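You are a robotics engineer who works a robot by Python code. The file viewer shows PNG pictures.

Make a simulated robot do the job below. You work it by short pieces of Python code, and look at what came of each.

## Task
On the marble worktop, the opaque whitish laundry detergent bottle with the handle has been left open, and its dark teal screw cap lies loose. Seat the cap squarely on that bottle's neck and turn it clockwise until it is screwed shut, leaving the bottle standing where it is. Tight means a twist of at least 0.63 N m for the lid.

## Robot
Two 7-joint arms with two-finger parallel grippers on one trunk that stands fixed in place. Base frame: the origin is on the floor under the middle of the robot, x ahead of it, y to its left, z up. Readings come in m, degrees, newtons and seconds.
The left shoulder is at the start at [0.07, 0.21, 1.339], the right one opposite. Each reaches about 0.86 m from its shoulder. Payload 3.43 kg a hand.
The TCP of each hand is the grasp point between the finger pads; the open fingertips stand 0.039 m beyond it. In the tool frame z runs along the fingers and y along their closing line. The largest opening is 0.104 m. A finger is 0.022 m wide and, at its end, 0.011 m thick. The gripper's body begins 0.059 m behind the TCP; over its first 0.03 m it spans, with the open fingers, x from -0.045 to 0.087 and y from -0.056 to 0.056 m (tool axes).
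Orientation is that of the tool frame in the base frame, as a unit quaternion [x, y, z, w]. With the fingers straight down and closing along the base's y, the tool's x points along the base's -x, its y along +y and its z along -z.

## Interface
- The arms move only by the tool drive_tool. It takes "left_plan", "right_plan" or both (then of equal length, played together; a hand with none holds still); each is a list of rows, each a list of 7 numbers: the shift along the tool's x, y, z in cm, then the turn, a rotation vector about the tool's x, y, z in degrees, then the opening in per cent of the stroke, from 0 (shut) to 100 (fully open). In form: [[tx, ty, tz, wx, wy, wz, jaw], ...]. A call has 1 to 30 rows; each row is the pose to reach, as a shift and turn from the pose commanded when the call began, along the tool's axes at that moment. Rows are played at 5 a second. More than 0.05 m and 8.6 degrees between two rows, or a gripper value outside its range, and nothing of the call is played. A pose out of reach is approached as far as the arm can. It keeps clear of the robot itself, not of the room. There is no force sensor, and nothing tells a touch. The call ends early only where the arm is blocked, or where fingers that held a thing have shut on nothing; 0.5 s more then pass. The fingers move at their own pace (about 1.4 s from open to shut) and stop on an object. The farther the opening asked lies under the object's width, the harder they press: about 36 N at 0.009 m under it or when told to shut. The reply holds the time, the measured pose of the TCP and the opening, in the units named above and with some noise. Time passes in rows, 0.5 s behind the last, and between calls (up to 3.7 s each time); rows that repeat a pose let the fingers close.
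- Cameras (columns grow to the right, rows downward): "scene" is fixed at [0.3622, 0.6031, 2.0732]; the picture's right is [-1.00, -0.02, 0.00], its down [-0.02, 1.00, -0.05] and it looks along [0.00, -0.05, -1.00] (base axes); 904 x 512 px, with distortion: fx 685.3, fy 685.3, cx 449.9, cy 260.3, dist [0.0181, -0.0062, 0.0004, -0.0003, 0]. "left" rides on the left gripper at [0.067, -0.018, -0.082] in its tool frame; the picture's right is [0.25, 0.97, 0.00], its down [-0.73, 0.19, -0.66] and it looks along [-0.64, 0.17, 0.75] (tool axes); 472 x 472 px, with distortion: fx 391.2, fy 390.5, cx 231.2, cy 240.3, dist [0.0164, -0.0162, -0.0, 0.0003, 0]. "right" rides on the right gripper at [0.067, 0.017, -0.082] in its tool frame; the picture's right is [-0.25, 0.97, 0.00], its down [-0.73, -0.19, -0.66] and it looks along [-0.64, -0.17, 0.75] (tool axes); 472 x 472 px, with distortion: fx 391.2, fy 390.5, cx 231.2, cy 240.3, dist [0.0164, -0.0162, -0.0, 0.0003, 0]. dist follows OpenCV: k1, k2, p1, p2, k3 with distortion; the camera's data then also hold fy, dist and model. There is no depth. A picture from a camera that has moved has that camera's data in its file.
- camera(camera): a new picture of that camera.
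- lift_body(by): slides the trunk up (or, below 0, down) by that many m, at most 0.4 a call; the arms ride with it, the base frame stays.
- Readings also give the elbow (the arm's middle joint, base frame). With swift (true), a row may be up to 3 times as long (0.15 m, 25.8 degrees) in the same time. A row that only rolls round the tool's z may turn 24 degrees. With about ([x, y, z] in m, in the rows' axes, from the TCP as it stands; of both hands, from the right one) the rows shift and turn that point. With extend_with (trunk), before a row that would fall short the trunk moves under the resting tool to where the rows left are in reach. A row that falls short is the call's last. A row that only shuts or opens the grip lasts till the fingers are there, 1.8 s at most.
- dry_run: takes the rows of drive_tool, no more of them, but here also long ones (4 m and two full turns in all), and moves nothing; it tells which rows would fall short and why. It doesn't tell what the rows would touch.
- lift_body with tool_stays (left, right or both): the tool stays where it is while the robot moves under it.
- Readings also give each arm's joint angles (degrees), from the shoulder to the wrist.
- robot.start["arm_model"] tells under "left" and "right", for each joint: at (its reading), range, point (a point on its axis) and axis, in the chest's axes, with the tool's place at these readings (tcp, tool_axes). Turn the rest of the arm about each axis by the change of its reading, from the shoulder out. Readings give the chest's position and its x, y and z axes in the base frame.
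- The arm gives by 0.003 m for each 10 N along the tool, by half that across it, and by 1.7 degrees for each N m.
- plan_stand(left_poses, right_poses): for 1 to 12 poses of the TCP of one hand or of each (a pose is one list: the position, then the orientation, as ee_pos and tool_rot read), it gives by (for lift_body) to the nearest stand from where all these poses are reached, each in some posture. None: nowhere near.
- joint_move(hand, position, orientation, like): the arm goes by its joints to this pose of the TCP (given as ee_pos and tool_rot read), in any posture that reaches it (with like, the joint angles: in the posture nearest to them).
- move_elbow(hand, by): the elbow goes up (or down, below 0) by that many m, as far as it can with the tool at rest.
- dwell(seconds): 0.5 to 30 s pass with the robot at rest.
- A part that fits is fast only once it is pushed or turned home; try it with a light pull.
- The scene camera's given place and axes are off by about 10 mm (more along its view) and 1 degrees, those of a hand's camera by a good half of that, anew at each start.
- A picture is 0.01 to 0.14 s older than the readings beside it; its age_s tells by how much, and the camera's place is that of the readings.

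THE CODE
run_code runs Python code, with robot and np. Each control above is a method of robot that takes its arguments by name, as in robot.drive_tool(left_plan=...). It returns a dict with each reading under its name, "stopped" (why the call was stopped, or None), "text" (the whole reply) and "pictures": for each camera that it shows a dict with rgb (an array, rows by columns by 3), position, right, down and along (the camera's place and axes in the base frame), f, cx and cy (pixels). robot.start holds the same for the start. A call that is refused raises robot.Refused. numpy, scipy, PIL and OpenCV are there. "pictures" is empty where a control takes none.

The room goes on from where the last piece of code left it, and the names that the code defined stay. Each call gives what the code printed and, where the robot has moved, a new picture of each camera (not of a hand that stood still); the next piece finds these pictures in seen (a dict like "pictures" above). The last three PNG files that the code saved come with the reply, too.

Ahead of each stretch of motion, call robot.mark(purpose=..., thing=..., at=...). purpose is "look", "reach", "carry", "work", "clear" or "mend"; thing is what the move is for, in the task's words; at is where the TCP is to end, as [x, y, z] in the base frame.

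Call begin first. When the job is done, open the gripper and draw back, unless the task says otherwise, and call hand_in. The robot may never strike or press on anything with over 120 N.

Request:
begin()

```text
The code runs in /workdir/runs/start0.
t: 0.0
left_ee_pos: [0.4303, 0.4564, 1.3829]
left_tool_rot: [0.0, 1.0, -0.001, 0.001]
left_gripper_width: 0.104
left_joint angles: [-17.3, 146.5, 12.9, 81.9, -83.8, 54.2, 101.1]
left_elbow: [0.1888, 0.4002, 1.6148]
right_ee_pos: [0.4463, 0.006, 1.3925]
right_tool_rot: [0.0, 1.0, -0.001, -0.001]
right_gripper_width: 0.1039
right_joint angles: [158.1, -3.0, -133.5, 90.0, -39.0, 67.8, -171.9]
right_elbow: [0.2216, -0.1704, 1.6579]
trunk travel left (down, up): [-0.834, 0.106]
chest position: [0.0052, 0.0021, 1.3386]
chest axes: [[1.0, -0.0002, -0.0031], [0.0002, 1.0, -0.0018], [0.0031, 0.0018, 1.0]]
at 0 s; pictures: scene, right, left
```

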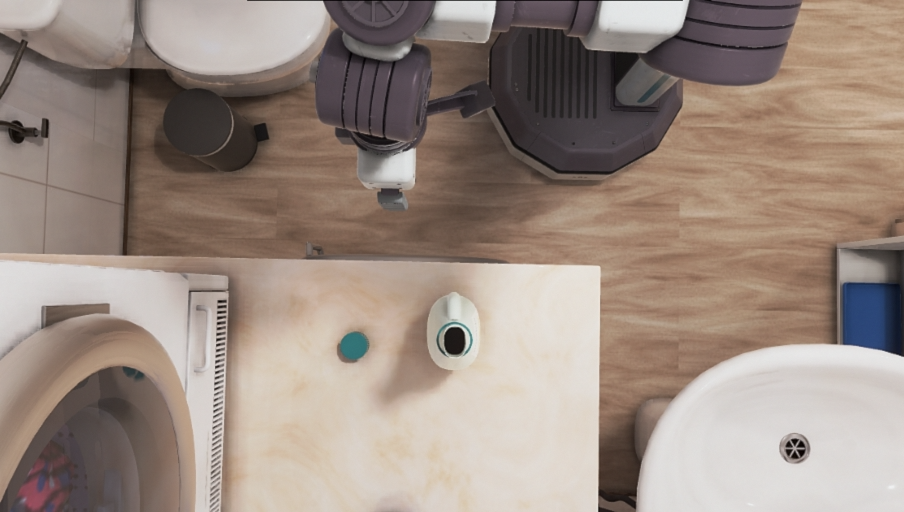

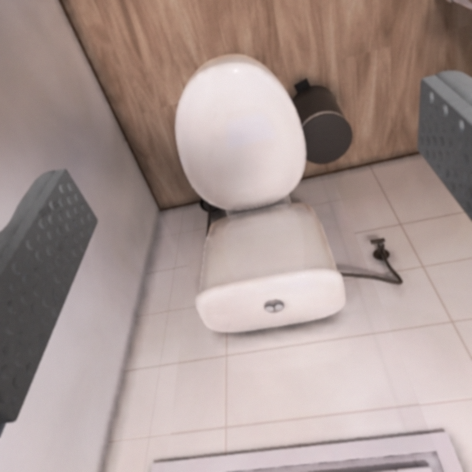

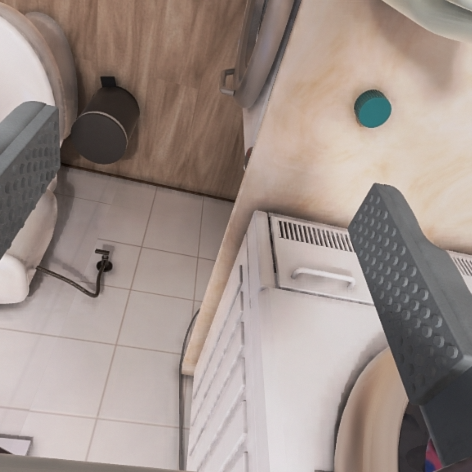

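```python
import cv2, json
from PIL import Image
print(robot.start.keys())
print(robot.start['arm_model'])
for k,p in robot.start['pictures'].items():
    print(k,{a:b for a,b in p.items() if a!='rgb'})
S0=robot.start['pictures']
def crop(rgb,x0,y0,x1,y1,s,fn):
    im=Image.fromarray(np.asarray(rgb)[y0:y1,x0:x1].astype(np.uint8)).resize(((x1-x0)*s,(y1-y0)*s),Image.BICUBIC); im.save(fn)
crop(S0['scene']['rgb'],320,270,500,400,6,'a.png')
crop(S0['left']['rgb'],320,0,472,150,6,'b.png')
print([m for m in dir(robot) if not m.startswith('_')])
```

```text
dict_keys(['stopped', 'text', 't', 'left_ee_pos', 'left_tool_rot', 'left_gripper_width', 'left_joint angles', 'left_elbow', 'right_ee_pos', 'right_tool_rot', 'right_gripper_width', 'right_joint angles', 'right_elbow', 'trunk travel left (down, up)', 'chest position', 'chest axes', 'pictures', 'arm_model'])
{'left': {'at': [-17.3, 146.49, 12.94, 81.9, -83.84, 54.23, 101.14], 'range': [[-66.0, 170.0], [-23.0, 147.0], [-147.0, 147.0], [2.0, 144.0], [-84.0, 84.0], [-115.0, 115.0], [-172.0, 172.0]], 'point': [[0.0658, 0.1364, 0.0007], [0.0658, 0.2071, 0.0008], [0.092, 0.2658, 0.0858], [0.1823, 0.397, 0.279], [0.4071, 0.3905, 0.2914], [0.4193, 0.4509, 0.2474], [0.4197, 0.451, 0.1924]], 'axis': [[0.0, -1.0, -0.0018], [0.9557, 0.0005, -0.2944], [-0.2455, -0.5507, -0.7978], [0.0555, 0.8136, -0.5787], [-0.1066, -0.5715, -0.8137], [-0.9811, 0.1935, -0.0073], [-0.008, -0.0025, 1.0]], 'slides': [False, False, False, False, False, False, False], 'tcp': [0.4209, 0.4514, 0.0479], 'tool_axes': [[-1.0, 0.0002, -0.008], [0.0002, 1.0, 0.0025], [0.008, 0.0025, -1.0]]}, 'right': {'at': [158.09, -3.05, -133.48, 89.95, -39.01, 67.79, -171.91], 'range': [[-66.0, 170.0], [-23.0, 147.0], [-147.0, 147.0], [2.0, 144.0], [-84.0, 84.0], [-115.0, 115.0], [-172.0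, 172.0]], 'point': [[0.0658, -0.1413, 0.0002], [0.0658, -0.2119, 0.0001], [0.1052, -0.2065, 0.0989], [0.2161, -0.1717, 0.3208], [0.3667, -0.0083, 0.2845], [0.4363, 0.0016, 0.2563], [0.4366, 0.0017, 0.2013]], 'axis': [[0.0, -1.0, -0.0018], [0.9289, 0.0007, -0.3703], [0.3698, 0.0515, 0.9277], [-0.6876, 0.6867, 0.2359], [0.3692, 0.0509, 0.9279], [-0.1408, 0.99, 0.0017], [0.0054, 0.0025, -1.0]], 'slides': [False, False, False, False, False, False, False], 'tcp': [0.4374, 0.0021, 0.0568], 'tool_axes': [[-1.0, 0.0, -0.0054], [0.0, 1.0, 0.0025], [0.0054, 0.0025, -1.0]]}}
scene {'position': array([0.3622, 0.6031, 2.0732]), 'right': array([-0.9999, -0.0159,  0.    ]), 'down': array([-0.0159,  0.9988, -0.0456]), 'along': array([ 7.00e-04, -4.56e-02, -9.99e-01]), 'f': 685.3, 'cx': 449.9, 'cy': 260.3, 'fy': 685.3, 'dist': array([ 0.0181, -0.0062,  0.0004, -0.0003,  0.    ]), 'model': 'radial', 'age_s': 0.123}
right {'position': array([0.3803, 0.0244, 1.4752]), 'right': array([ 0.2538,  0.9672, -0.0021]), 'down': array([ 0.7298, -0.1901,  0.6567]), 'along': array([ 0.6348, -0.1682, -0.7541]), 'f': 391.2, 'cx': 231.2, 'cy': 240.3, 'fy': 390.5, 'dist': array([ 0.0164, -0.0162, -0.    ,  0.0003,  0.    ]), 'model': 'radial', 'age_s': 0.109}
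left {'position': array([0.3612, 0.4386, 1.4629]), 'right': array([-0.2519,  0.9678, -0.0015]), 'down': array([0.7282, 0.1906, 0.6584]), 'along': array([ 0.6374,  0.1647, -0.7527]), 'f': 391.2, 'cx': 231.2, 'cy': 240.3, 'fy': 390.5, 'dist': array([ 0.0164, -0.0162, -0.    ,  0.0003,  0.    ]), 'model': 'radial', 'age_s': 0.115}
['Refused', 'start']
at 0 s; pictures: a.png, b.png
```

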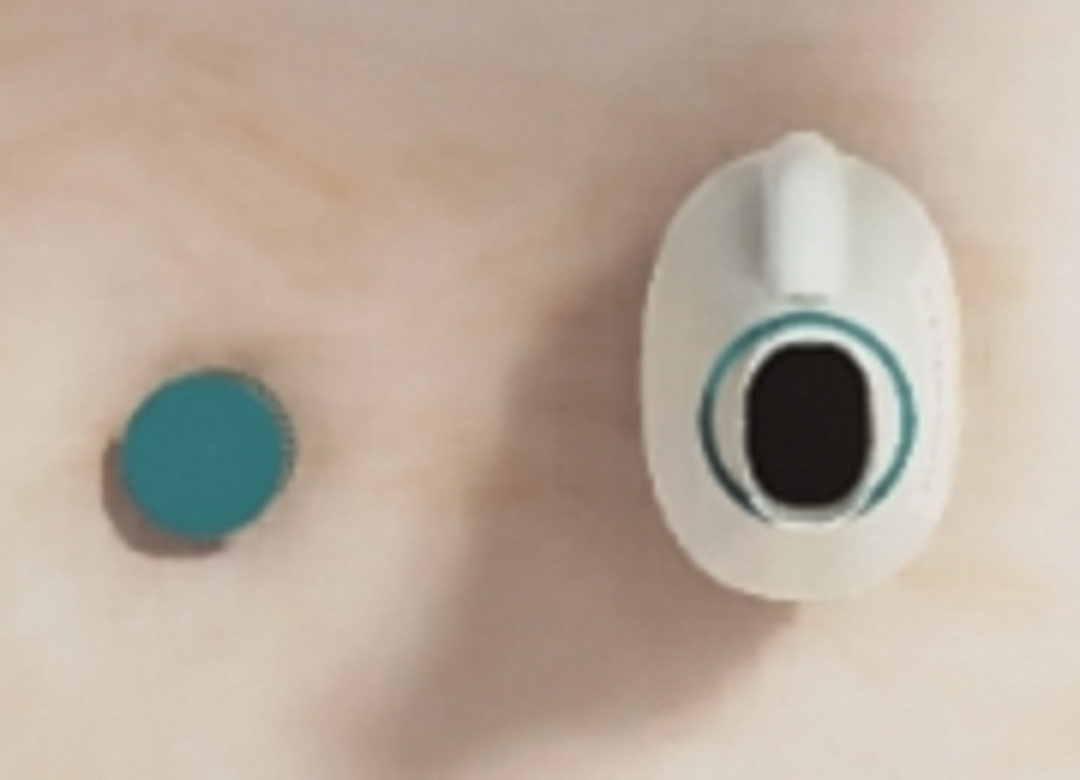

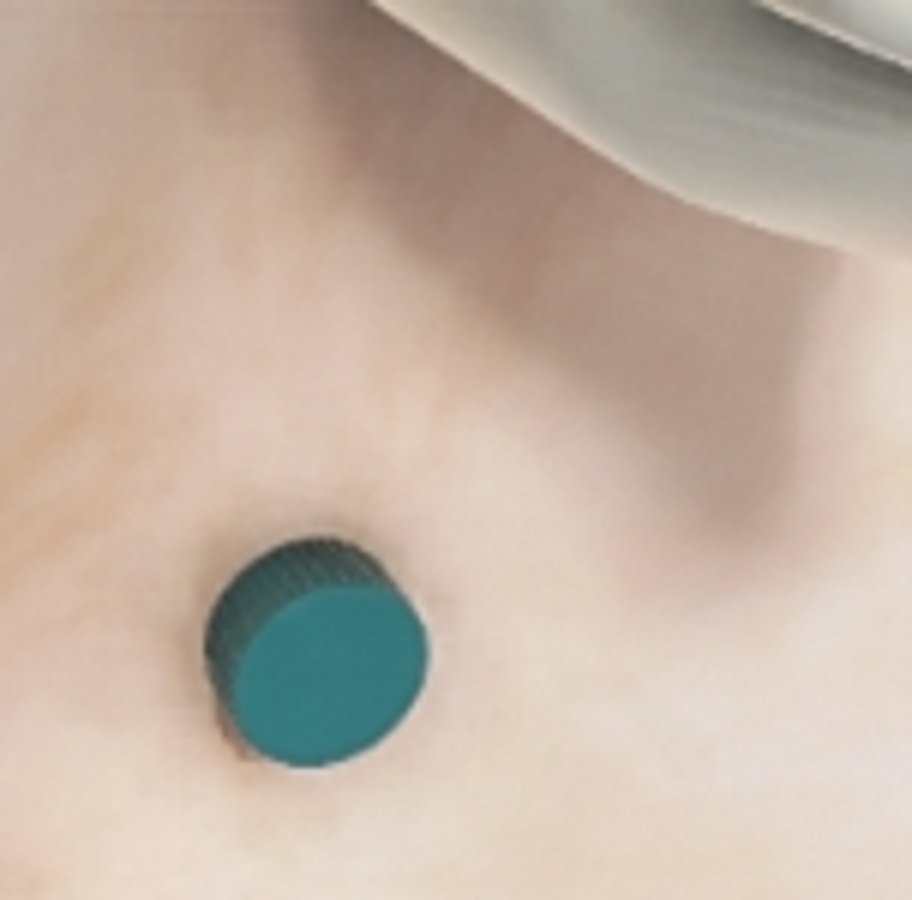

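```python
from scipy.spatial.transform import Rotation as Rot
def ray(p,u,v):
    K=np.array([[p['f'],0,p['cx']],[0,p.get('fy',p['f']),p['cy']],[0,0,1]])
    x,y=cv2.undistortPoints(np.array([[[u,v]]],float),K,np.array(p['dist'],float))[0,0]
    d=np.array(p['right'])*x+np.array(p['down'])*y+np.array(p['along'])
    return np.array(p['position'],float),d/np.linalg.norm(d)
def onz(p,u,v,z):
    o,d=ray(p,u,v); return o+d*(z-o[2])/d[2]
def proj(p,P):
    P=np.atleast_2d(np.array(P,float))-np.array(p['position'])
    c=np.stack([P@np.array(p['right']),P@np.array(p['down']),P@np.array(p['along'])],1)
    K=np.array([[p['f'],0,p['cx']],[0,p.get('fy',p['f']),p['cy']],[0,0,1]])
    return cv2.projectPoints(c,np.zeros(3),np.zeros(3),K,np.array(p['dist'],float))[0][:,0]
def tri(rays):
    A=np.zeros((3,3));b=np.zeros(3)
    for o,d in rays:
        M=np.eye(3)-np.outer(d,d);A+=M;b+=M@o
    P=np.linalg.solve(A,b)
    return P,[np.linalg.norm(np.cross(P-o,d)) for o,d in rays]
sc=S0['scene'];lc=S0['left']
P,e=tri([ray(sc,320+203/6-.5,270+455/6-.5),ray(lc,320+330/6-.5,676/6-.5)])
print(P,e)
print('cap dia',np.linalg.norm(onz(sc,320+121/6,346,P[2])-onz(sc,320+286/6,346,P[2])))
for z in (0.9,1.0,1.1,1.15,1.2):
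    print(z,'neck',onz(sc,320+808/6-.5,270+424/6-.5,z).round(3),'body',[onz(sc,320+u/6,270+v/6,z)[:2].round(3) for u,v in ((642,380),(962,380),(802,145),(802,600),(802,130))])
for u,v in ((600,266),(230,258),(598,510),(228,290)):
    print(onz(sc,u,v,P[2]-.025))
```

```text
[0.52626384 0.69273801 0.92687854] [np.float64(0.0053250993207684715), np.float64(0.005325099320768383)]
cap dia 0.04570971437974977
0.9 neck [0.354 0.686 0.9  ] body [array([0.4  , 0.675]), array([0.309, 0.673]), array([0.356, 0.607]), array([0.354, 0.736]), array([0.356, 0.603])]
1.0 neck [0.354 0.679 1.   ] body [array([0.397, 0.669]), array([0.314, 0.667]), array([0.356, 0.607]), array([0.354, 0.725]), array([0.356, 0.603])]
1.1 neck [0.355 0.672 1.1  ] body [array([0.394, 0.663]), array([0.318, 0.661]), array([0.357, 0.607]), array([0.355, 0.713]), array([0.357, 0.603])]
1.15 neck [0.355 0.668 1.15 ] body [array([0.392, 0.66 ]), array([0.32 , 0.658]), array([0.357, 0.606]), array([0.355, 0.708]), array([0.357, 0.603])]
1.2 neck [0.356 0.665 1.2  ] body [array([0.39 , 0.656]), array([0.323, 0.655]), array([0.357, 0.606]), array([0.356, 0.702]), array([0.357, 0.603])]
[0.10634979 0.5552828  0.90187854]
[0.73855651 0.55162542 0.90187854]
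[0.10784841 0.96488403 0.90187854]
[0.74025912 0.60624968 0.90187854]
at 0 s; pictures: none, as the robot has not moved
```

```python
def Rdown(yaw): # tool down, turned by yaw (deg, ccw from above) from the start orientation
    return Rot.from_euler('z',yaw,degrees=True)*Rot.from_quat([0,1,0,0])
def pose(p,R): return [float(x) for x in p]+[float(x) for x in R.as_quat()]
for yaw in (0,60,120,180):
    for p in ([0.526,0.693,0.942],[0.355,0.668,1.17],[0.355,0.668,1.24]):
        try: print(yaw,p,robot.plan_stand(left_poses=[pose(p,Rdown(yaw))])['text'])
        except Exception as e: print(e)
# right hand on handle
def Rz(zdir,ydir):
    z=np.array(zdir,float);z/=np.linalg.norm(z);y=np.array(ydir,float);y-=z*(y@z);y/=np.linalg.norm(y)
    return Rot.from_matrix(np.stack([np.cross(y,z),y,z],1))
for y in (0.59,0.5,0.45):
  for s in (1,-1):
    print(y,s,robot.plan_stand(right_poses=[pose([0.357,y,1.08],Rz([0,1,0],[s,0,0]))])['text'])
```

```text
0 [0.526, 0.693, 0.942] by: None
0 [0.355, 0.668, 1.17] by: 0.0
0 [0.355, 0.668, 1.24] by: 0.1
60 [0.526, 0.693, 0.942] by: None
60 [0.355, 0.668, 1.17] by: 0.0
60 [0.355, 0.668, 1.24] by: 0.1
120 [0.526, 0.693, 0.942] by: None
120 [0.355, 0.668, 1.17] by: 0.0
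120 [0.355, 0.668, 1.24] by: 0.1
180 [0.526, 0.693, 0.942] by: None
180 [0.355, 0.668, 1.17] by: 0.0
180 [0.355, 0.668, 1.24] by: 0.1
0.59 1 by: None
0.59 -1 by: None
0.5 1 by: None
0.5 -1 by: None
0.45 1 by: -0.2
0.45 -1 by: -0.2
at 0 s; pictures: scene
```

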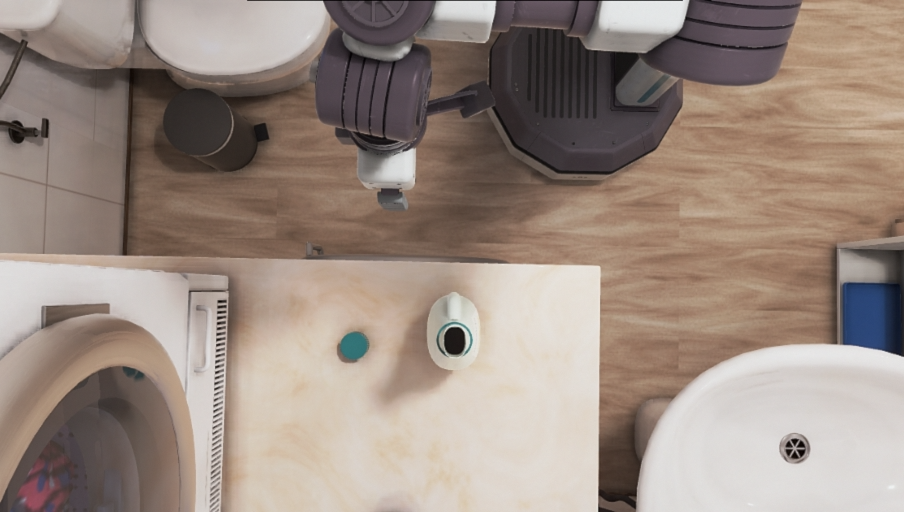

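```python
from scipy.optimize import least_squares
AM=robot.start['arm_model']
CP0=np.array(robot.start['chest position']);CA=np.array(robot.start['chest axes']).T
def fk(q,dz=0,side='left'):
    m=AM[side];R=np.eye(3);t=np.zeros(3);pts=[]
    for i in range(7):
        p=np.array(m['point'][i]);a=np.array(m['axis'][i]);a=a/np.linalg.norm(a)
        pts.append(R@p+t)
        Ri=Rot.from_rotvec(a*np.radians(q[i]-m['at'][i])).as_matrix()
        t=R@(p-Ri@p)+t;R=R@Ri
    tcp=R@np.array(m['tcp'])+t;Rt=R@np.array(m['tool_axes']).T
    o=CP0+[0,0,dz]
    return CA@tcp+o,Rot.from_matrix(CA@Rt),np.array(pts)@CA.T+o
q0=np.array(robot.start['left_joint angles'])
print(fk(q0)[0],fk(q0)[1].as_quat(),fk(q0)[2])
rng=np.array(AM['left']['range'])
def ik(p,R,qi,dz=0,w=0.00002,side='left'):
    def f(q):
        a,b,_=fk(q,dz,side);return np.r_[a-p,0.2*(b*R.inv()).as_rotvec(),w*(q-qi)]
    s=least_squares(f,np.clip(qi,rng[:,0]+.01,rng[:,1]-.01),bounds=(rng[:,0],rng[:,1]))
    return s.x,np.linalg.norm(s.fun[:6])
def Rtilt(az,tilt,camtop=True):
    a=np.radians(az);t=np.radians(tilt)
    z=[np.cos(a)*np.sin(t),np.sin(a)*np.sin(t),-np.cos(t)]
    y=np.array([np.sin(a),-np.cos(a),0])*(1 if camtop else -1)
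    return Rz(z,y)
print(Rtilt(90,30).as_matrix().round(2))
tip=np.array([0.526,0.693,0.908])
for az in (50,70,90,110):
  for tilt in (10,15,20,30,40):
    R=Rtilt(az,tilt);p=tip-R.apply([0,0,0.039])
    for dz in (0,-0.05,-0.1,-0.15,-0.2):
        q,e=ik(p,R,np.array([30,100,0,40,-50,60,0.]),dz)
        if e<0.001:
            print(az,tilt,dz,q.round(0),fk(q,dz)[2][[3,4,5]].round(3).tolist());break
```

```text
[0.4263852  0.45374203 1.38432968] [5.78767387e-04 9.99996415e-01 7.38857722e-04 2.50779391e-03] [[0.07102945 0.1384881  1.3388505 ]
 [0.0710439  0.20918828 1.33882324]
 [0.09752219 0.26802053 1.42364617]
 [0.18845533 0.39953057 1.61633973]
 [0.41330023 0.39311725 1.62796572]
 [0.42538037 0.45344648 1.58383525]
 [0.42561627 0.45349013 1.52883388]]
[[-0.    1.    0.  ]
 [ 0.87 -0.    0.5 ]
 [ 0.5   0.   -0.87]]
50 10 -0.05 [  66.   50.    1.    8.  -42.  -66. -135.] [[0.294, 0.48, 1.224], [0.427, 0.651, 1.165], [0.499, 0.661, 1.143]]
50 15 0 [  60.   49.  -11.    9.  -47.  -49. -122.] [[0.291, 0.474, 1.247], [0.422, 0.644, 1.179], [0.486, 0.646, 1.138]]
50 20 0 [ 66.  56. -73.  29. -58. -10. -72.] [[0.276, 0.489, 1.256], [0.45, 0.622, 1.204], [0.474, 0.631, 1.132]]
50 30 0 [ 47.  65. -53.  55. -49. -26. -67.] [[0.209, 0.521, 1.234], [0.412, 0.604, 1.18], [0.449, 0.602, 1.115]]
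50 40 0 [ 34.  68. -49.  68. -36. -35. -65.] [[0.174, 0.53, 1.224], [0.381, 0.581, 1.15], [0.427, 0.576, 1.091]]
70 10 -0.05 [  67.   48.   -0.    8.  -37.  -69. -118.] [[0.301, 0.473, 1.223], [0.44, 0.64, 1.164], [0.512, 0.654, 1.143]]
70 15 0 [  75.   42. -144.   13.  -41.   40.  -15.] [[0.331, 0.434, 1.245], [0.496, 0.574, 1.182], [0.505, 0.635, 1.138]]
70 20 0 [ 66.  49. -52.  13. -58. -30. -72.] [[0.308, 0.461, 1.252], [0.461, 0.618, 1.198], [0.498, 0.616, 1.132]]
70 30 0 [ 55.  58. -59.  46. -56. -35. -48.] [[0.252, 0.498, 1.234], [0.453, 0.587, 1.183], [0.485, 0.581, 1.115]]
70 40 0 [ 47.  61. -56.  59. -48. -47. -45.] [[0.226, 0.506, 1.218], [0.436, 0.559, 1.156], [0.474, 0.549, 1.091]]
90 10 -0.05 [  67.   46.    3.    9.  -24.  -74. -109.] [[0.311, 0.463, 1.218], [0.457, 0.624, 1.159], [0.526, 0.651, 1.143]]
90 15 0 [  61.   43.   -1.    9.  -22.  -66. -106.] [[0.313, 0.451, 1.238], [0.459, 0.605, 1.163], [0.526, 0.631, 1.138]]
90 20 0 [ 62.  44. -20.  10. -40. -57. -82.] [[0.315, 0.451, 1.242], [0.463, 0.606, 1.174], [0.526, 0.611, 1.132]]
90 30 0 [ 65.  46. -62.  19. -57. -39. -42.] [[0.319, 0.445, 1.24], [0.494, 0.575, 1.183], [0.526, 0.574, 1.115]]
90 40 0 [ 60.  48. -65.  35. -56. -49. -30.] [[0.301, 0.456, 1.224], [0.498, 0.545, 1.161], [0.526, 0.54, 1.091]]
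110 10 -0.1 [ 73.  45.   1.   9. -19. -82. -95.] [[0.319, 0.461, 1.193], [0.472, 0.621, 1.152], [0.54, 0.654, 1.143]]
110 15 -0.05 [ 67.  42.  -1.  10. -11. -77. -98.] [[0.326, 0.446, 1.211], [0.483, 0.597, 1.153], [0.547, 0.635, 1.138]]
110 20 -0.05 [ 67.  42. -11.   9. -25. -74. -81.] [[0.328, 0.444, 1.214], [0.485, 0.595, 1.156], [0.554, 0.616, 1.132]]
110 30 -0.05 [ 68.  41. -29.  10. -37. -70. -61.] [[0.338, 0.431, 1.21], [0.502, 0.576, 1.154], [0.567, 0.581, 1.115]]
110 40 -0.05 [ 67.  39. -41.  12. -39. -70. -51.] [[0.348, 0.415, 1.199], [0.52, 0.547, 1.139], [0.578, 0.549, 1.091]]
at 0 s; pictures: none, as the robot has not moved
```

```python
from scipy.spatial.transform import Slerp, RotationSpline
from scipy.interpolate import CubicSpline, PchipInterpolator
C={'p':np.array(robot.start['left_ee_pos']),'R':Rot.from_quat(robot.start['left_tool_rot']),'j':100}
LOG=[]
def path(wps,step=0.035,rstep=7.5,nmin=3,p0=None,R0=None):
    ps=[C['p'] if p0 is None else p0]+[np.array(w[0],float) for w in wps];Rs=[C['R'] if R0 is None else R0]+[w[1] for w in wps]
    js=[C['j']]+[w[2] for w in wps]
    d=[max(np.linalg.norm(ps[i+1]-ps[i])/step,np.degrees((Rs[i+1]*Rs[i].inv()).magnitude())/rstep,1e-3) for i in range(len(wps))]
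    s=np.r_[0,np.cumsum(d)];n=max(nmin,int(np.ceil(s[-1]*1.35)))
    u=np.arange(1,n+1)/n;u=(u-0.3*np.sin(2*np.pi*u)/(2*np.pi))*s[-1];u=np.clip(u,0,s[-1])
    P=PchipInterpolator(s,np.array(ps))(u);RR=Slerp(s,Rot.concatenate(Rs))(u);J=np.interp(u,s,js)
    return [(P[i],RR[i],J[i]) for i in range(n)]
def rows(ps):
    Ri=C['R'].inv()
    return [[float(x) for x in np.r_[Ri.apply(p-C['p'])*100,np.degrees((Ri*R).as_rotvec()),j]] for p,R,j in ps]
def rep(r):
    p=np.array(r['left_ee_pos']);R=Rot.from_quat(r['left_tool_rot'])
    print('t',r['t'],'stopped',r['stopped'],'pos',p,'err mm',((p-C['p'])*1000).round(1),'rot err',np.degrees((R*C['R'].inv()).as_rotvec()).round(2),'w',r['left_gripper_width'],'q',r['left_joint angles'],'elbow',r['left_elbow'],'chest',r['chest position'])
def go(ps,**k):
    r=robot.drive_tool(left_plan=rows(ps),**k)
    C['p'],C['R'],C['j']=np.array(ps[-1][0]),ps[-1][1],ps[-1][2]
    LOG.append((dict(C),r));rep(r)
    if r['stopped']: print(r['text'])
    return r
Rg=Rtilt(90,35,False)
pg=tip-Rg.apply([0,0,0.039])
A=([0.485,0.52,1.25],Rtilt(80,15,False),100)
B=(pg-Rg.apply([0,0,0.07]),Rg,85)
ps=path([A])+path([B,(pg,Rg,80)],p0=np.array(A[0]),R0=A[1])
q=q0
for p,R,j in ps:
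    q,e=ik(p,R,q);print(p.round(3),q.round(0),round(e,4),fk(q)[2][[3,4]].round(3).tolist())
print(robot.dry_run(left_plan=rows(ps))['text'])
def campic(p,R):
    d=dict(lc);d['position']=np.array(p)+R.apply([0.067,-0.018,-0.082])
    R0=Rot.from_quat(robot.start['left_tool_rot'])
    for k in ('right','down','along'): d[k]=(R*R0.inv()).apply(lc[k])
    return d
print(proj(campic(A[0],A[1]),[[0.355,0.668,1.2],[0.355,0.668,1.15],[0.355,0.66,0.9],P]))
```

```text
[0.433 0.459 1.377] [-18. 145.  14.  81. -83.  53. 105.] 0.0 [[0.193, 0.405, 1.611], [0.418, 0.399, 1.622]]
[0.436 0.463 1.37 ] [-19. 144.  15.  82. -83.  50. 111.] 0.0 [[0.193, 0.411, 1.606], [0.417, 0.402, 1.616]]
[0.439 0.466 1.362] [-19. 143.  16.  83. -82.  48. 117.] 0.0 [[0.192, 0.418, 1.601], [0.417, 0.404, 1.61]]
[0.442 0.47  1.354] [-20. 141.  17.  84. -82.  45. 123.] 0.0 [[0.193, 0.425, 1.595], [0.417, 0.407, 1.603]]
[0.446 0.475 1.344] [-20. 140.  18.  85. -81.  42. 130.] 0.0 [[0.194, 0.431, 1.589], [0.418, 0.41, 1.595]]
[0.451 0.48  1.333] [-21. 138.  20.  86. -81.  39. 138.] 0.0 [[0.196, 0.437, 1.582], [0.42, 0.413, 1.586]]
[0.455 0.485 1.322] [-22. 137.  21.  87. -80.  36. 146.] 0.0 [[0.199, 0.443, 1.576], [0.423, 0.415, 1.575]]
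[0.46  0.491 1.311] [-24. 136.  21.  87. -80.  33. 153.] 0.0 [[0.204, 0.447, 1.569], [0.427, 0.418, 1.564]]
[0.465 0.496 1.299] [-25. 135.  22.  87. -79.  31. 161.] 0.0 [[0.209, 0.45, 1.563], [0.432, 0.419, 1.553]]
[0.469 0.501 1.289] [-27. 135.  23.  87. -79.  28. 168.] 0.0 [[0.215, 0.452, 1.557], [0.437, 0.421, 1.543]]
[0.473 0.506 1.279] [-31. 132.  29.  86. -83.  24. 172.] 0.0 [[0.223, 0.462, 1.539], [0.445, 0.425, 1.536]]
[0.477 0.51  1.271] [-34. 133.  30.  81. -84.  24. 172.] 0.0107 [[0.235, 0.459, 1.533], [0.459, 0.434, 1.53]]
[0.48  0.514 1.263] [-37. 134.  29.  76. -84.  26. 172.] 0.02 [[0.247, 0.454, 1.528], [0.472, 0.442, 1.523]]
[0.482 0.517 1.256] [-40. 135.  29.  72. -84.  28. 172.] 0.028 [[0.259, 0.449, 1.524], [0.484, 0.448, 1.517]]
[0.485 0.52  1.25 ] [-42. 137.  28.  67. -84.  30. 172.] 0.035 [[0.272, 0.442, 1.519], [0.497, 0.453, 1.511]]
[0.49  0.525 1.233] [-46. 136.  31.  66. -84.  27. 172.] 0.0375 [[0.279, 0.446, 1.505], [0.504, 0.458, 1.495]]
[0.494 0.53  1.214] [-50. 135.  34.  64. -84.  23. 172.] 0.0396 [[0.286, 0.45, 1.489], [0.511, 0.464, 1.477]]
[0.499 0.537 1.194] [-54. 133.  39.  62. -84.  19. 172.] 0.041 [[0.293, 0.455, 1.47], [0.517, 0.471, 1.456]]
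[0.505 0.546 1.171] [-60. 132.  45.  60. -84.  13. 172.] 0.0414 [[0.299, 0.46, 1.448], [0.523, 0.479, 1.433]]
[0.51  0.556 1.145] [-66. 130.  52.  58. -84.   6. 172.] 0.0402 [[0.304, 0.466, 1.422], [0.528, 0.488, 1.406]]
[0.515 0.568 1.117] [-66. 128.  50.  60. -81.   5. 172.] 0.0461 [[0.296, 0.474, 1.418], [0.518, 0.497, 1.391]]
[0.52  0.582 1.088] [-66. 126.  46.  63. -74.   4. 172.] 0.057 [[0.285, 0.485, 1.411], [0.505, 0.51, 1.367]]
[0.523 0.596 1.06 ] [-66. 122.  42.  68. -67.   0. 172.] 0.0688 [[0.27, 0.498, 1.403], [0.485, 0.523, 1.341]]
[0.525 0.611 1.033] [-66. 119.  39.  72. -59.  -4. 172.] 0.0803 [[0.253, 0.511, 1.394], [0.463, 0.536, 1.316]]
[0.526 0.624 1.009] [-66. 116.  36.  75. -53.  -8. 172.] 0.0907 [[0.238, 0.521, 1.386], [0.441, 0.545, 1.292]]
[0.526 0.636 0.988] [-66. 114.  32.  77. -47. -11. 172.] 0.0983 [[0.227, 0.527, 1.38], [0.423, 0.553, 1.272]]
[0.526 0.648 0.97 ] [-66. 113.  29.  78. -42. -12. 172.] 0.1037 [[0.221, 0.53, 1.376], [0.41, 0.561, 1.258]]
[0.526 0.66  0.954] [-66. 112.  26.  78. -38. -13. 172.] 0.1094 [[0.216, 0.533, 1.374], [0.399, 0.567, 1.247]]
[0.526 0.671 0.94 ] [-66. 112.  24.  78. -35. -13. 172.] 0.1155 [[0.213, 0.535, 1.371], [0.39, 0.573, 1.238]]
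left hand would fall short: row 12, 13, 14, 15, 16, 17, 18, 19, 20, 21, 22, 23, 24, 25, 26, 27, 28, 29 (row 12: joint 5, 7 at its end (1 is at the shoulder); short by 0.009 m and 5.0 degrees; another posture of the arm reaches the last pose; with extend_with the robot looks for a place from which the rows are in reach)
[[415.54694445 318.63550756]
 [401.82641539 255.13915526]
 [363.30193439  55.54290339]
 [201.90193445  81.40042437]]
at 0 s; pictures: scene
```

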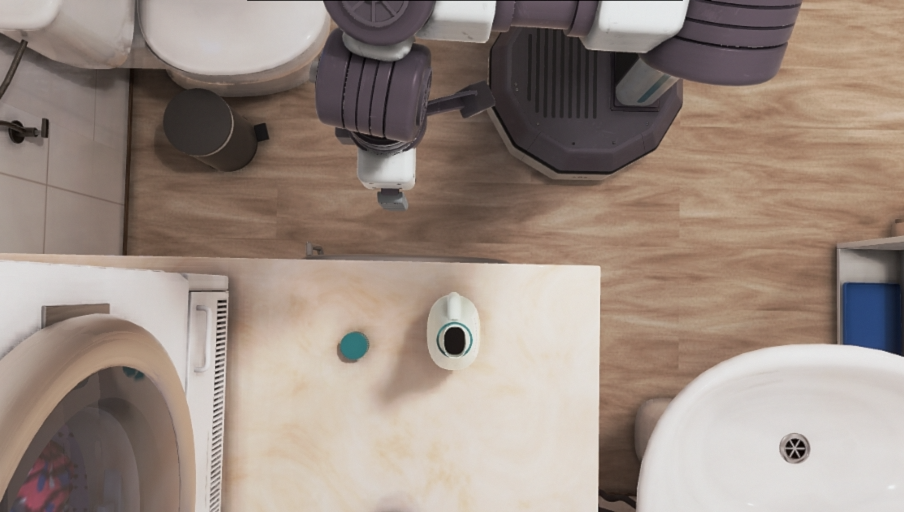

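```python
rs=np.random.RandomState(0)
def sols(p,R,dz=0,n=40):
    out=[]
    for i in range(n):
        qi=rs.uniform(rng[:,0],rng[:,1]);q,e=ik(np.array(p),R,qi,dz,w=2e-6)
        if e<0.001 and all(np.abs(q-o).max()>14 for o in out): out.append(q)
    return sorted(out,key=lambda q:q[2])
for name,p,R,dz in (('grasp',pg,Rg,0),('grasp-.05',pg,Rg,-.05),('A',[0.47,0.53,1.25],Rtilt(105,35,False),0),('neck tilt',np.array([0.355,0.668,1.19])-Rg.apply([0,0,.039]),Rg,0),('neck vert',[0.355,0.668,1.22],Rdown(90),0)):
    print(name)
    for q in sols(p,R,dz): print('  ',q.round(0),fk(q,dz)[2][[3,4]].round(3).tolist())
```

```text
grasp
   [  80.   41. -137.   33.  -53.    2. -172.] [[0.344, 0.427, 1.267], [0.526, 0.511, 1.164]]
   [ 63.  48. -66.  28. -57. -42. 147.] [[0.309, 0.453, 1.233], [0.498, 0.559, 1.174]]
   [ 42.  46. -16.  43. -36. -71. 110.] [[0.262, 0.457, 1.169], [0.459, 0.563, 1.137]]
   [ 37.  43.  -8.  48. -22. -76.  94.] [[0.254, 0.447, 1.147], [0.453, 0.55, 1.121]]
   [ 35.  40.  -4.  50.  -4. -78.  76.] [[0.253, 0.434, 1.13], [0.454, 0.532, 1.106]]
   [ 53.  23.  28.  29.  57. -45.  -1.] [[0.342, 0.363, 1.166], [0.527, 0.482, 1.117]]
   [ 65.  20.  73.  29.  57.  -6. -35.] [[0.367, 0.36, 1.211], [0.53, 0.508, 1.162]]
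   [ 76.  18. 113.  44.  35.  17. -71.] [[0.387, 0.347, 1.249], [0.505, 0.52, 1.167]]
   [  86.   24.  147.   50.    2.   23. -107.] [[0.387, 0.367, 1.291], [0.497, 0.509, 1.155]]
grasp-.05
   [  90.   45. -138.   43.  -58.   -2. -172.] [[0.336, 0.447, 1.265], [0.526, 0.515, 1.167]]
   [  81.   49. -108.   38.  -65.  -19.  172.] [[0.321, 0.458, 1.241], [0.523, 0.536, 1.176]]
   [ 76.  50. -91.  36. -67. -30. 164.] [[0.313, 0.464, 1.229], [0.516, 0.548, 1.178]]
   [ 55.  51. -35.  40. -62. -64. 137.] [[0.28, 0.474, 1.175], [0.48, 0.578, 1.159]]
   [ 45.  48. -12.  48. -50. -77. 118.] [[0.263, 0.468, 1.137], [0.461, 0.575, 1.137]]
   [ 37.  37.  -2.  55.  30. -84.  42.] [[0.268, 0.42, 1.079], [0.476, 0.505, 1.078]]
   [ 37.  44.  -1.  55. -29. -84.  95.] [[0.251, 0.455, 1.103], [0.451, 0.557, 1.114]]
   [ 46.  29.   5.  44.  57. -72.   9.] [[0.313, 0.386, 1.095], [0.515, 0.484, 1.082]]
   [ 54.  23.  25.  37.  67. -50. -12.] [[0.348, 0.361, 1.124], [0.538, 0.482, 1.111]]
   [ 62.  20.  48.  36.  67. -29. -28.] [[0.368, 0.35, 1.151], [0.543, 0.492, 1.139]]
   [ 66.  18.  63.  39.  64. -16. -38.] [[0.378, 0.344, 1.167], [0.539, 0.501, 1.154]]
   [ 70.  16.  77.  42.  60.  -5. -48.] [[0.386, 0.338, 1.183], [0.531, 0.51, 1.163]]
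   [ 91.  19. 134.  58.  13.  22. -99.] [[0.4, 0.347, 1.275], [0.498, 0.512, 1.158]]
   [  95.   23.  147.   58.   -1.   23. -113.] [[0.392, 0.364, 1.291], [0.499, 0.507, 1.154]]
A
   [ -41.  147.   18.   87.  -82.   18. -138.] [[0.293, 0.395, 1.547], [0.499, 0.362, 1.463]]
   [ 99. -10.  74.  89.  74.  22. -73.] [[0.42, 0.176, 1.404], [0.482, 0.38, 1.476]]
   [114. -12. 101.  94.  45.  33. -85.] [[0.395, 0.164, 1.48], [0.469, 0.377, 1.468]]
   [121. -11. 113.  95.  29.  36. -91.] [[0.38, 0.171, 1.513], [0.466, 0.373, 1.463]]
   [ 133.   -3.  137.   96.   -3.   38. -105.] [[0.346, 0.211, 1.566], [0.468, 0.365, 1.455]]
   [ 137.    2.  147.   96.  -18.   37. -112.] [[0.332, 0.239, 1.58], [0.471, 0.361, 1.453]]
neck tilt
   [ -22.  147.  -28.  108.  -40.    6. -149.] [[0.203, 0.415, 1.599], [0.351, 0.482, 1.443]]
   [ -13.  119.    3.  103.  -84.   -8. -161.] [[0.14, 0.519, 1.502], [0.359, 0.496, 1.452]]
   [  89.   10.   63.  103.   84.   -8. -110.] [[0.416, 0.297, 1.346], [0.365, 0.491, 1.449]]
   [ 103.    5.   81.  106.   62.    1. -116.] [[0.411, 0.271, 1.425], [0.354, 0.487, 1.447]]
   [ 117.    5.   98.  108.   40.    6. -122.] [[0.385, 0.268, 1.497], [0.349, 0.485, 1.445]]
   [ 133.    9.  116.  109.   15.    9. -131.] [[0.334, 0.293, 1.564], [0.346, 0.482, 1.442]]
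neck vert
   [ -51.  146.  -80.   66.   72.   42. -104.] [[0.291, 0.433, 1.508], [0.306, 0.655, 1.476]]
   [ -40.  146.  -66.   75.   41.   52. -123.] [[0.26, 0.429, 1.546], [0.305, 0.635, 1.466]]
   [ -31.  144.  -52.   78.    9.   55. -143.] [[0.225, 0.439, 1.563], [0.318, 0.618, 1.463]]
   [ -24.  138.  -37.   77.  -25.   54. -163.] [[0.195, 0.462, 1.557], [0.337, 0.609, 1.464]]
   [ -22.  134.  -30.   75.  -39.   52. -172.] [[0.185, 0.475, 1.547], [0.347, 0.609, 1.466]]
   [-22. 126. -14.  69. -65.  45. 172.] [[0.175, 0.499, 1.518], [0.363, 0.615, 1.473]]
   [-25. 119.   5.  61. -84.  34. 160.] [[0.173, 0.518, 1.485], [0.369, 0.628, 1.482]]
   [123.  35.  93.  61.  84.  34. -97.] [[0.302, 0.438, 1.485], [0.313, 0.663, 1.482]]
   [ 137.   34.  111.   73.   49.   50. -118.] [[0.269, 0.429, 1.538], [0.304, 0.64, 1.468]]
   [ 148.   36.  125.   78.   16.   55. -139.] [[0.233, 0.436, 1.561], [0.314, 0.621, 1.463]]
   [ 152.   38.  133.   79.   -2.   55. -150.] [[0.214, 0.446, 1.564], [0.324, 0.614, 1.462]]
at 0 s; pictures: none, as the robot has not moved
```

```python
mid=rng.mean(1);half=(rng[:,1]-rng[:,0])/2
def ikm(p,R,qi,dz=0):
    def f(q):
        a,b,_=fk(q,dz);m=np.minimum(q-rng[:,0],rng[:,1]-q)
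        return np.r_[a-p,0.2*(b*R.inv()).as_rotvec(),1e-5*(q-qi),1e-4*np.maximum(0,25-m)[:6]]
    s=least_squares(f,np.clip(qi,rng[:,0]+.01,rng[:,1]-.01),bounds=(rng[:,0],rng[:,1]))
    return s.x,np.linalg.norm(s.fun[:6])
qg=np.array([76,28,113,34,35,17,109.])
for az in (50,70,90):
  for tilt in (10,15,20):
    for dz in (0,-.05,-.1):
        R=Rtilt(az,tilt);q,e=ikm(tip-R.apply([0,0,.039]),R,qg,dz)
        print(az,tilt,dz,q.round(0),round(e,4),fk(q,dz)[2][[3,4,5]].round(3).tolist())
for tilt in (15,20):
 for zt in (1.15,1.2):
  for dz in (0,0.1):
    q=np.array([137,34,111,73,49,50,160.]);print('cone',tilt,zt,dz)
    for az in range(190,-140,-40):
        R=Rtilt(az,tilt);q[6]-=40*(az<190);q,e=ikm(np.array([.355,.668,zt])-R.apply([0,0,.039]),R,q,dz)
        print('   ',az,q.round(0),round(e,4))
```

```text
50 10 0 [ 79.  44. 147.  21.  45.  34.  51.] 0.0137 [[0.308, 0.466, 1.267], [0.438, 0.637, 1.199], [0.488, 0.646, 1.144]]
50 10 -0.05 [ 87.  45. 147.  23.  46.  41.  48.] 0.0051 [[0.311, 0.47, 1.251], [0.439, 0.646, 1.193], [0.495, 0.656, 1.143]]
50 10 -0.1 [ 95.  45. 144.  26.  48.  45.  47.] 0.0004 [[0.312, 0.472, 1.235], [0.44, 0.651, 1.189], [0.499, 0.661, 1.143]]
50 15 0 [ 79.  43. 143.  22.  45.  29.  53.] 0.0006 [[0.311, 0.463, 1.267], [0.439, 0.634, 1.197], [0.486, 0.645, 1.138]]
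50 15 -0.05 [ 86.  40. 124.  25.  57.  20.  64.] 0.0001 [[0.325, 0.456, 1.252], [0.45, 0.638, 1.204], [0.486, 0.646, 1.138]]
50 15 -0.1 [ 94.  37. 118.  35.  60.  20.  60.] 0.0 [[0.339, 0.444, 1.244], [0.449, 0.636, 1.204], [0.486, 0.646, 1.138]]
50 20 0 [ 76.  33. 107.  31.  56.  -4.  75.] 0.0 [[0.343, 0.425, 1.26], [0.462, 0.608, 1.204], [0.474, 0.631, 1.132]]
50 20 -0.05 [ 84.  30. 106.  41.  59.  -2.  67.] 0.0 [[0.361, 0.412, 1.248], [0.46, 0.61, 1.204], [0.474, 0.631, 1.132]]
50 20 -0.1 [ 93.  29. 108.  48.  59.   4.  58.] 0.0 [[0.368, 0.407, 1.244], [0.451, 0.612, 1.202], [0.474, 0.631, 1.132]]
70 10 0 [ 79.  42. 147.  21.  42.  37.  71.] 0.0146 [[0.314, 0.459, 1.267], [0.448, 0.627, 1.198], [0.499, 0.639, 1.144]]
70 10 -0.05 [ 87.  43. 147.  23.  43.  44.  67.] 0.0058 [[0.318, 0.464, 1.25], [0.451, 0.636, 1.192], [0.507, 0.648, 1.143]]
70 10 -0.1 [ 95.  43. 145.  26.  43.  49.  65.] 0.0004 [[0.319, 0.465, 1.235], [0.452, 0.641, 1.188], [0.512, 0.654, 1.143]]
70 15 0 [ 79.  41. 147.  22.  39.  36.  69.] 0.0006 [[0.32, 0.454, 1.266], [0.454, 0.619, 1.193], [0.504, 0.634, 1.138]]
70 15 -0.05 [ 86.  39. 128.  25.  53.  29.  81.] 0.0002 [[0.33, 0.451, 1.251], [0.463, 0.626, 1.201], [0.505, 0.635, 1.138]]
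70 15 -0.1 [ 93.  37. 119.  29.  59.  26.  83.] 0.0 [[0.34, 0.443, 1.237], [0.466, 0.626, 1.203], [0.505, 0.635, 1.138]]
70 20 0 [ 77.  33. 115.  27.  52.  12.  92.] 0.0 [[0.344, 0.426, 1.264], [0.475, 0.598, 1.202], [0.498, 0.616, 1.132]]
70 20 -0.05 [ 84.  29. 108.  38.  56.   9.  88.] 0.0 [[0.365, 0.407, 1.249], [0.479, 0.596, 1.202], [0.498, 0.616, 1.132]]
70 20 -0.1 [ 91.  27. 106.  44.  59.  10.  84.] 0.0 [[0.373, 0.398, 1.236], [0.476, 0.596, 1.202], [0.498, 0.616, 1.132]]
90 10 0 [ 80.  41. 147.  21.  40.  40.  90.] 0.0193 [[0.32, 0.454, 1.267], [0.457, 0.619, 1.198], [0.509, 0.632, 1.144]]
90 10 -0.05 [ 87.  42. 147.  23.  41.  47.  87.] 0.0104 [[0.323, 0.458, 1.25], [0.461, 0.627, 1.192], [0.517, 0.641, 1.143]]
90 10 -0.1 [ 94.  42. 147.  25.  40.  53.  83.] 0.0039 [[0.324, 0.46, 1.232], [0.462, 0.632, 1.186], [0.523, 0.648, 1.143]]
90 15 0 [ 79.  39. 147.  20.  36.  42.  89.] 0.0078 [[0.325, 0.447, 1.261], [0.467, 0.607, 1.192], [0.519, 0.624, 1.139]]
90 15 -0.05 [ 86.  40. 144.  24.  39.  45.  88.] 0.0004 [[0.332, 0.449, 1.248], [0.472, 0.615, 1.189], [0.526, 0.631, 1.138]]
90 15 -0.1 [ 93.  39. 133.  26.  49.  44.  95.] 0.0002 [[0.336, 0.448, 1.232], [0.473, 0.622, 1.192], [0.526, 0.631, 1.138]]
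90 20 0 [ 78.  36. 140.  22.  36.  38.  94.] 0.0004 [[0.335, 0.435, 1.261], [0.479, 0.593, 1.189], [0.526, 0.611, 1.132]]
90 20 -0.05 [ 85.  34. 123.  27.  50.  31. 104.] 0.0 [[0.349, 0.429, 1.248], [0.488, 0.598, 1.196], [0.526, 0.611, 1.132]]
90 20 -0.1 [ 92.  31. 116.  34.  55.  29. 103.] 0.0 [[0.361, 0.416, 1.236], [0.49, 0.597, 1.197], [0.526, 0.611, 1.132]]
cone 15 1.15 0
    190 [128.  38. 122.  59.  45.  68. 167.] 0.0
    150 [125.  27. 113.  74.  42.  50. 122.] 0.0
    110 [126.  21. 109.  88.  40.  33.  77.] 0.0
    70 [131.  23. 107.  95.  42.  22.  32.] 0.0
    30 [137.  30. 107.  92.  47.  23. -10.] 0.0
    -10 [142.  39. 109.  81.  51.  36. -46.] 0.0
    -50 [145.  48. 118.  66.  50.  56. -79.] 0.0
    -90 [ 139.   53.  129.   52.   51.   74. -111.] 0.0001
    -130 [ 132.   49.  132.   50.   46.   79. -151.] 0.0001
cone 15 1.15 0.1
    190 [113.  41. 126.  56.  50.  56. 172.] 0.0
    150 [111.  29. 117.  73.  45.  38. 127.] 0.0
    110 [112.  24. 114.  87.  42.  20.  81.] 0.0
    70 [116.  27. 113.  94.  45.   9.  35.] 0.0
    30 [121.  35. 112.  91.  51.  10.  -9.] 0.0
    -10 [124.  44. 114.  79.  57.  22. -45.] 0.0
    -50 [125.  52. 122.  62.  59.  41. -76.] 0.0
    -90 [ 119.   57.  136.   47.   58.   61. -107.] 0.0001
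    -130 [ 115.   53.  138.   45.   53.   67. -146.] 0.0001
cone 15 1.2 0
    190 [134.  38. 122.  57.  43.  75. 166.] 0.0
    150 [131.  26. 112.  72.  41.  57. 121.] 0.0
    110 [132.  20. 107.  86.  39.  39.  76.] 0.0
    70 [137.  21. 105.  93.  41.  29.  32.] 0.0
    30 [144.  28. 105.  90.  46.  31. -10.] 0.0
    -10 [145.  37. 104.  77.  59.  41. -40.] 0.0
    -50 [149.  47. 115.  60.  60.  62. -69.] 0.0
    -90 [ 146.   52.  130.   51.   46.   82. -112.] 0.0001
    -130 [ 139.   47.  132.   50.   38.   85. -157.] 0.0001
cone 15 1.2 0.1
    190 [120.  40. 122.  58.  50.  61. 171.] 0.0
    150 [118.  28. 113.  74.  46.  43. 126.] 0.0
    110 [118.  22. 110.  88.  43.  25.  80.] 0.0
    70 [122.  24. 108.  95.  46.  14.  34.] 0.0
    30 [128.  32. 108.  92.  51.  15.  -9.] 0.0
    -10 [133.  41. 110.  80.  57.  28. -45.] 0.0
    -50 [135.  50. 119.  65.  56.  48. -77.] 0.0
    -90 [ 129.   55.  131.   50.   56.   67. -107.] 0.0001
    -130 [ 124.   51.  134.   48.   51.   72. -147.] 0.0001
cone 20 1.15 0
    190 [125.  41. 127.  51.  47.  76. 172.] 0.0
    150 [121.  24. 112.  73.  43.  51. 124.] 0.0
    110 [122.  17. 107.  91.  39.  28.  78.] 0.0
    70 [129.  20. 105. 100.  42.  14.  31.] 0.0
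    30 [137.  29. 104.  96.  50.  16. -13.] 0.0
    -10 [144.  41. 107.  82.  56.  32. -47.] 0.0
    -50 [146.  54. 118.  60.  59.  58. -72.] 0.0
    -90 [ 141.   57.  139.   49.   34.   83. -122.] 0.0001
    -130 [ 130.   51.  142.   45.   26.   88. -166.] 0.0001
cone 20 1.15 0.1
    190 [111.  43. 132.  50.  46.  65. 172.] 0.0001
    150 [110.  27. 119.  73.  39.  41. 126.] 0.0
    110 [112.  20. 116.  91.  35.  18.  81.] 0.0
    70 [117.  25. 114.  99.  39.   2.  33.] 0.0
    30 [124.  35. 113.  96.  49.   3. -14.] 0.0
    -10 [128.  47. 114.  81.  57.  20. -49.] 0.0
    -50 [127.  58. 126.  58.  60.  46. -75.] 0.0
    -90 [ 123.   61.  147.   48.   37.   72. -122.] 0.002
    -130 [ 115.   54.  147.   44.   35.   77. -159.] 0.0044
cone 20 1.2 0
    190 [131.  40. 127.  51.  41.  83. 168.] 0.0
    150 [128.  24. 112.  72.  39.  58. 121.] 0.0
    110 [130.  16. 107.  90.  36.  35.  75.] 0.0
    70 [136.  18. 105.  98.  39.  22.  30.] 0.0
    30 [145.  27. 104.  95.  46.  24. -13.] 0.0
    -10 [148.  38. 103.  79.  60.  37. -42.] 0.0
    -50 [153.  53. 118.  56.  61.  66. -67.] 0.0
    -90 [ 147.   55.  138.   48.   29.   89. -125.] 0.0001
    -130 [ 135.   49.  140.   44.   18.   94. -172.] 0.0001
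cone 20 1.2 0.1
    190 [118.  42. 128.  52.  47.  70. 172.] 0.0
    150 [116.  25. 115.  74.  41.  45. 125.] 0.0
    110 [117.  18. 111.  92.  38.  23.  79.] 0.0
    70 [123.  22. 110. 100.  41.   7.  32.] 0.0
    30 [130.  32. 108.  97.  50.   9. -14.] 0.0
    -10 [136.  44. 110.  82.  57.  26. -48.] 0.0
    -50 [139.  56. 122.  62.  55.  53. -78.] 0.0
    -90 [ 133.   60.  142.   48.   36.   78. -122.] 0.0002
    -130 [ 123.   53.  145.   45.   29.   83. -163.] 0.0002
at 0 s; pictures: none, as the robot has not moved
```

```python
for pA,az,tl in (([0.47,0.58,1.31],0,0),([0.48,0.62,1.30],10,0),([0.48,0.62,1.30],10,10),([0.48,0.65,1.30],20,15),([0.45,0.65,1.30],30,10),([0.40,0.62,1.31],150,0),([0.38,0.60,1.31],180,0),([0.38,0.60,1.28],200,0)):
    R=Rtilt(az,tl) if tl==0 else Rot.from_rotvec(np.radians(tl)*np.array([np.sin(np.radians(50)),-np.cos(np.radians(50)),0]))*Rtilt(az,0)
    q,e=ikm(np.array(pA),R,np.array([130,34,120,60,45,50,az-20.]))
    print(pA,az,tl,q.round(0),round(e,4),proj(campic(pA,R),[[0.355,0.668,1.2],[0.355,0.668,1.15],[0.355,0.66,0.9],P]).round(0).tolist())
    print('    ',[fk(q0+(q-q0)*s)[0].round(2).tolist() for s in np.linspace(0,1,9)])
```

```text
[0.47, 0.58, 1.31] 0 0 [139.  26. 124.  60.  59.  65.  -0.] 0.0 [[52.0, 230.0], [75.0, 186.0], [144.0, 74.0], [123.0, -121.0]]
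     [[0.43, 0.45, 1.38], [0.45, 0.42, 1.54], [0.33, 0.41, 1.74], [0.08, 0.47, 1.82], [-0.16, 0.59, 1.7], [-0.22, 0.7, 1.43], [-0.05, 0.76, 1.2], [0.25, 0.72, 1.16], [0.47, 0.58, 1.31]]
[0.48, 0.62, 1.3] 10 0 [137.  35. 134.  47.  52.  75.   6.] 0.0001 [[78.0, 246.0], [99.0, 199.0], [158.0, 82.0], [177.0, -106.0]]
     [[0.43, 0.45, 1.38], [0.45, 0.41, 1.55], [0.32, 0.41, 1.76], [0.05, 0.47, 1.83], [-0.2, 0.59, 1.69], [-0.25, 0.71, 1.41], [-0.06, 0.77, 1.18], [0.24, 0.74, 1.14], [0.48, 0.62, 1.3]]
[0.48, 0.62, 1.3] 10 10 [138.  24. 121.  66.  46.  53.  -5.] 0.0 [[92.0, 273.0], [117.0, 232.0], [185.0, 135.0], [213.0, -25.0]]
     [[0.43, 0.45, 1.38], [0.45, 0.42, 1.53], [0.35, 0.42, 1.72], [0.11, 0.48, 1.82], [-0.13, 0.59, 1.72], [-0.21, 0.71, 1.48], [-0.07, 0.78, 1.24], [0.23, 0.76, 1.17], [0.48, 0.62, 1.3]]
[0.48, 0.65, 1.3] 20 15 [138.  25. 118.  64.  45.  48.   3.] 0.0 [[104.0, 294.0], [128.0, 255.0], [191.0, 167.0], [248.0, 27.0]]
     [[0.43, 0.45, 1.38], [0.45, 0.43, 1.53], [0.36, 0.43, 1.72], [0.12, 0.48, 1.82], [-0.12, 0.59, 1.74], [-0.21, 0.72, 1.5], [-0.08, 0.8, 1.25], [0.22, 0.78, 1.17], [0.48, 0.65, 1.3]]
[0.45, 0.65, 1.3] 30 10 [140.  27. 117.  65.  47.  53.  12.] 0.0 [[95.0, 228.0], [118.0, 192.0], [177.0, 113.0], [261.0, -33.0]]
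     [[0.43, 0.45, 1.38], [0.45, 0.42, 1.53], [0.35, 0.42, 1.72], [0.11, 0.47, 1.82], [-0.13, 0.58, 1.73], [-0.23, 0.7, 1.49], [-0.09, 0.78, 1.25], [0.19, 0.77, 1.17], [0.45, 0.65, 1.3]]
[0.4, 0.62, 1.31] 150 0 [145.  26. 116.  70.  51.  63. 132.] 0.0 [[320.0, -57.0], [302.0, -66.0], [259.0, -81.0], [319.0, 91.0]]
     [[0.43, 0.45, 1.38], [0.45, 0.42, 1.53], [0.34, 0.41, 1.72], [0.1, 0.45, 1.81], [-0.15, 0.55, 1.71], [-0.23, 0.66, 1.47], [-0.1, 0.73, 1.24], [0.17, 0.72, 1.18], [0.4, 0.62, 1.31]]
[0.38, 0.6, 1.31] 180 0 [145.  21. 110.  79.  54.  57. 160.] 0.0 [[385.0, 73.0], [359.0, 43.0], [293.0, -25.0], [272.0, 140.0]]
     [[0.43, 0.45, 1.38], [0.45, 0.42, 1.52], [0.35, 0.41, 1.71], [0.12, 0.45, 1.81], [-0.12, 0.54, 1.72], [-0.22, 0.65, 1.49], [-0.1, 0.72, 1.27], [0.16, 0.7, 1.2], [0.38, 0.6, 1.31]]
[0.38, 0.6, 1.28] 200 0 [145.  22. 114.  84.  43.  54. 172.] 0.0 [[385.0, 152.0], [359.0, 108.0], [293.0, 5.0], [226.0, 157.0]]
     [[0.43, 0.45, 1.38], [0.45, 0.42, 1.52], [0.35, 0.4, 1.7], [0.12, 0.44, 1.8], [-0.12, 0.52, 1.72], [-0.22, 0.63, 1.49], [-0.11, 0.7, 1.26], [0.14, 0.7, 1.18], [0.38, 0.6, 1.28]]
at 0 s; pictures: none, as the robot has not moved
```

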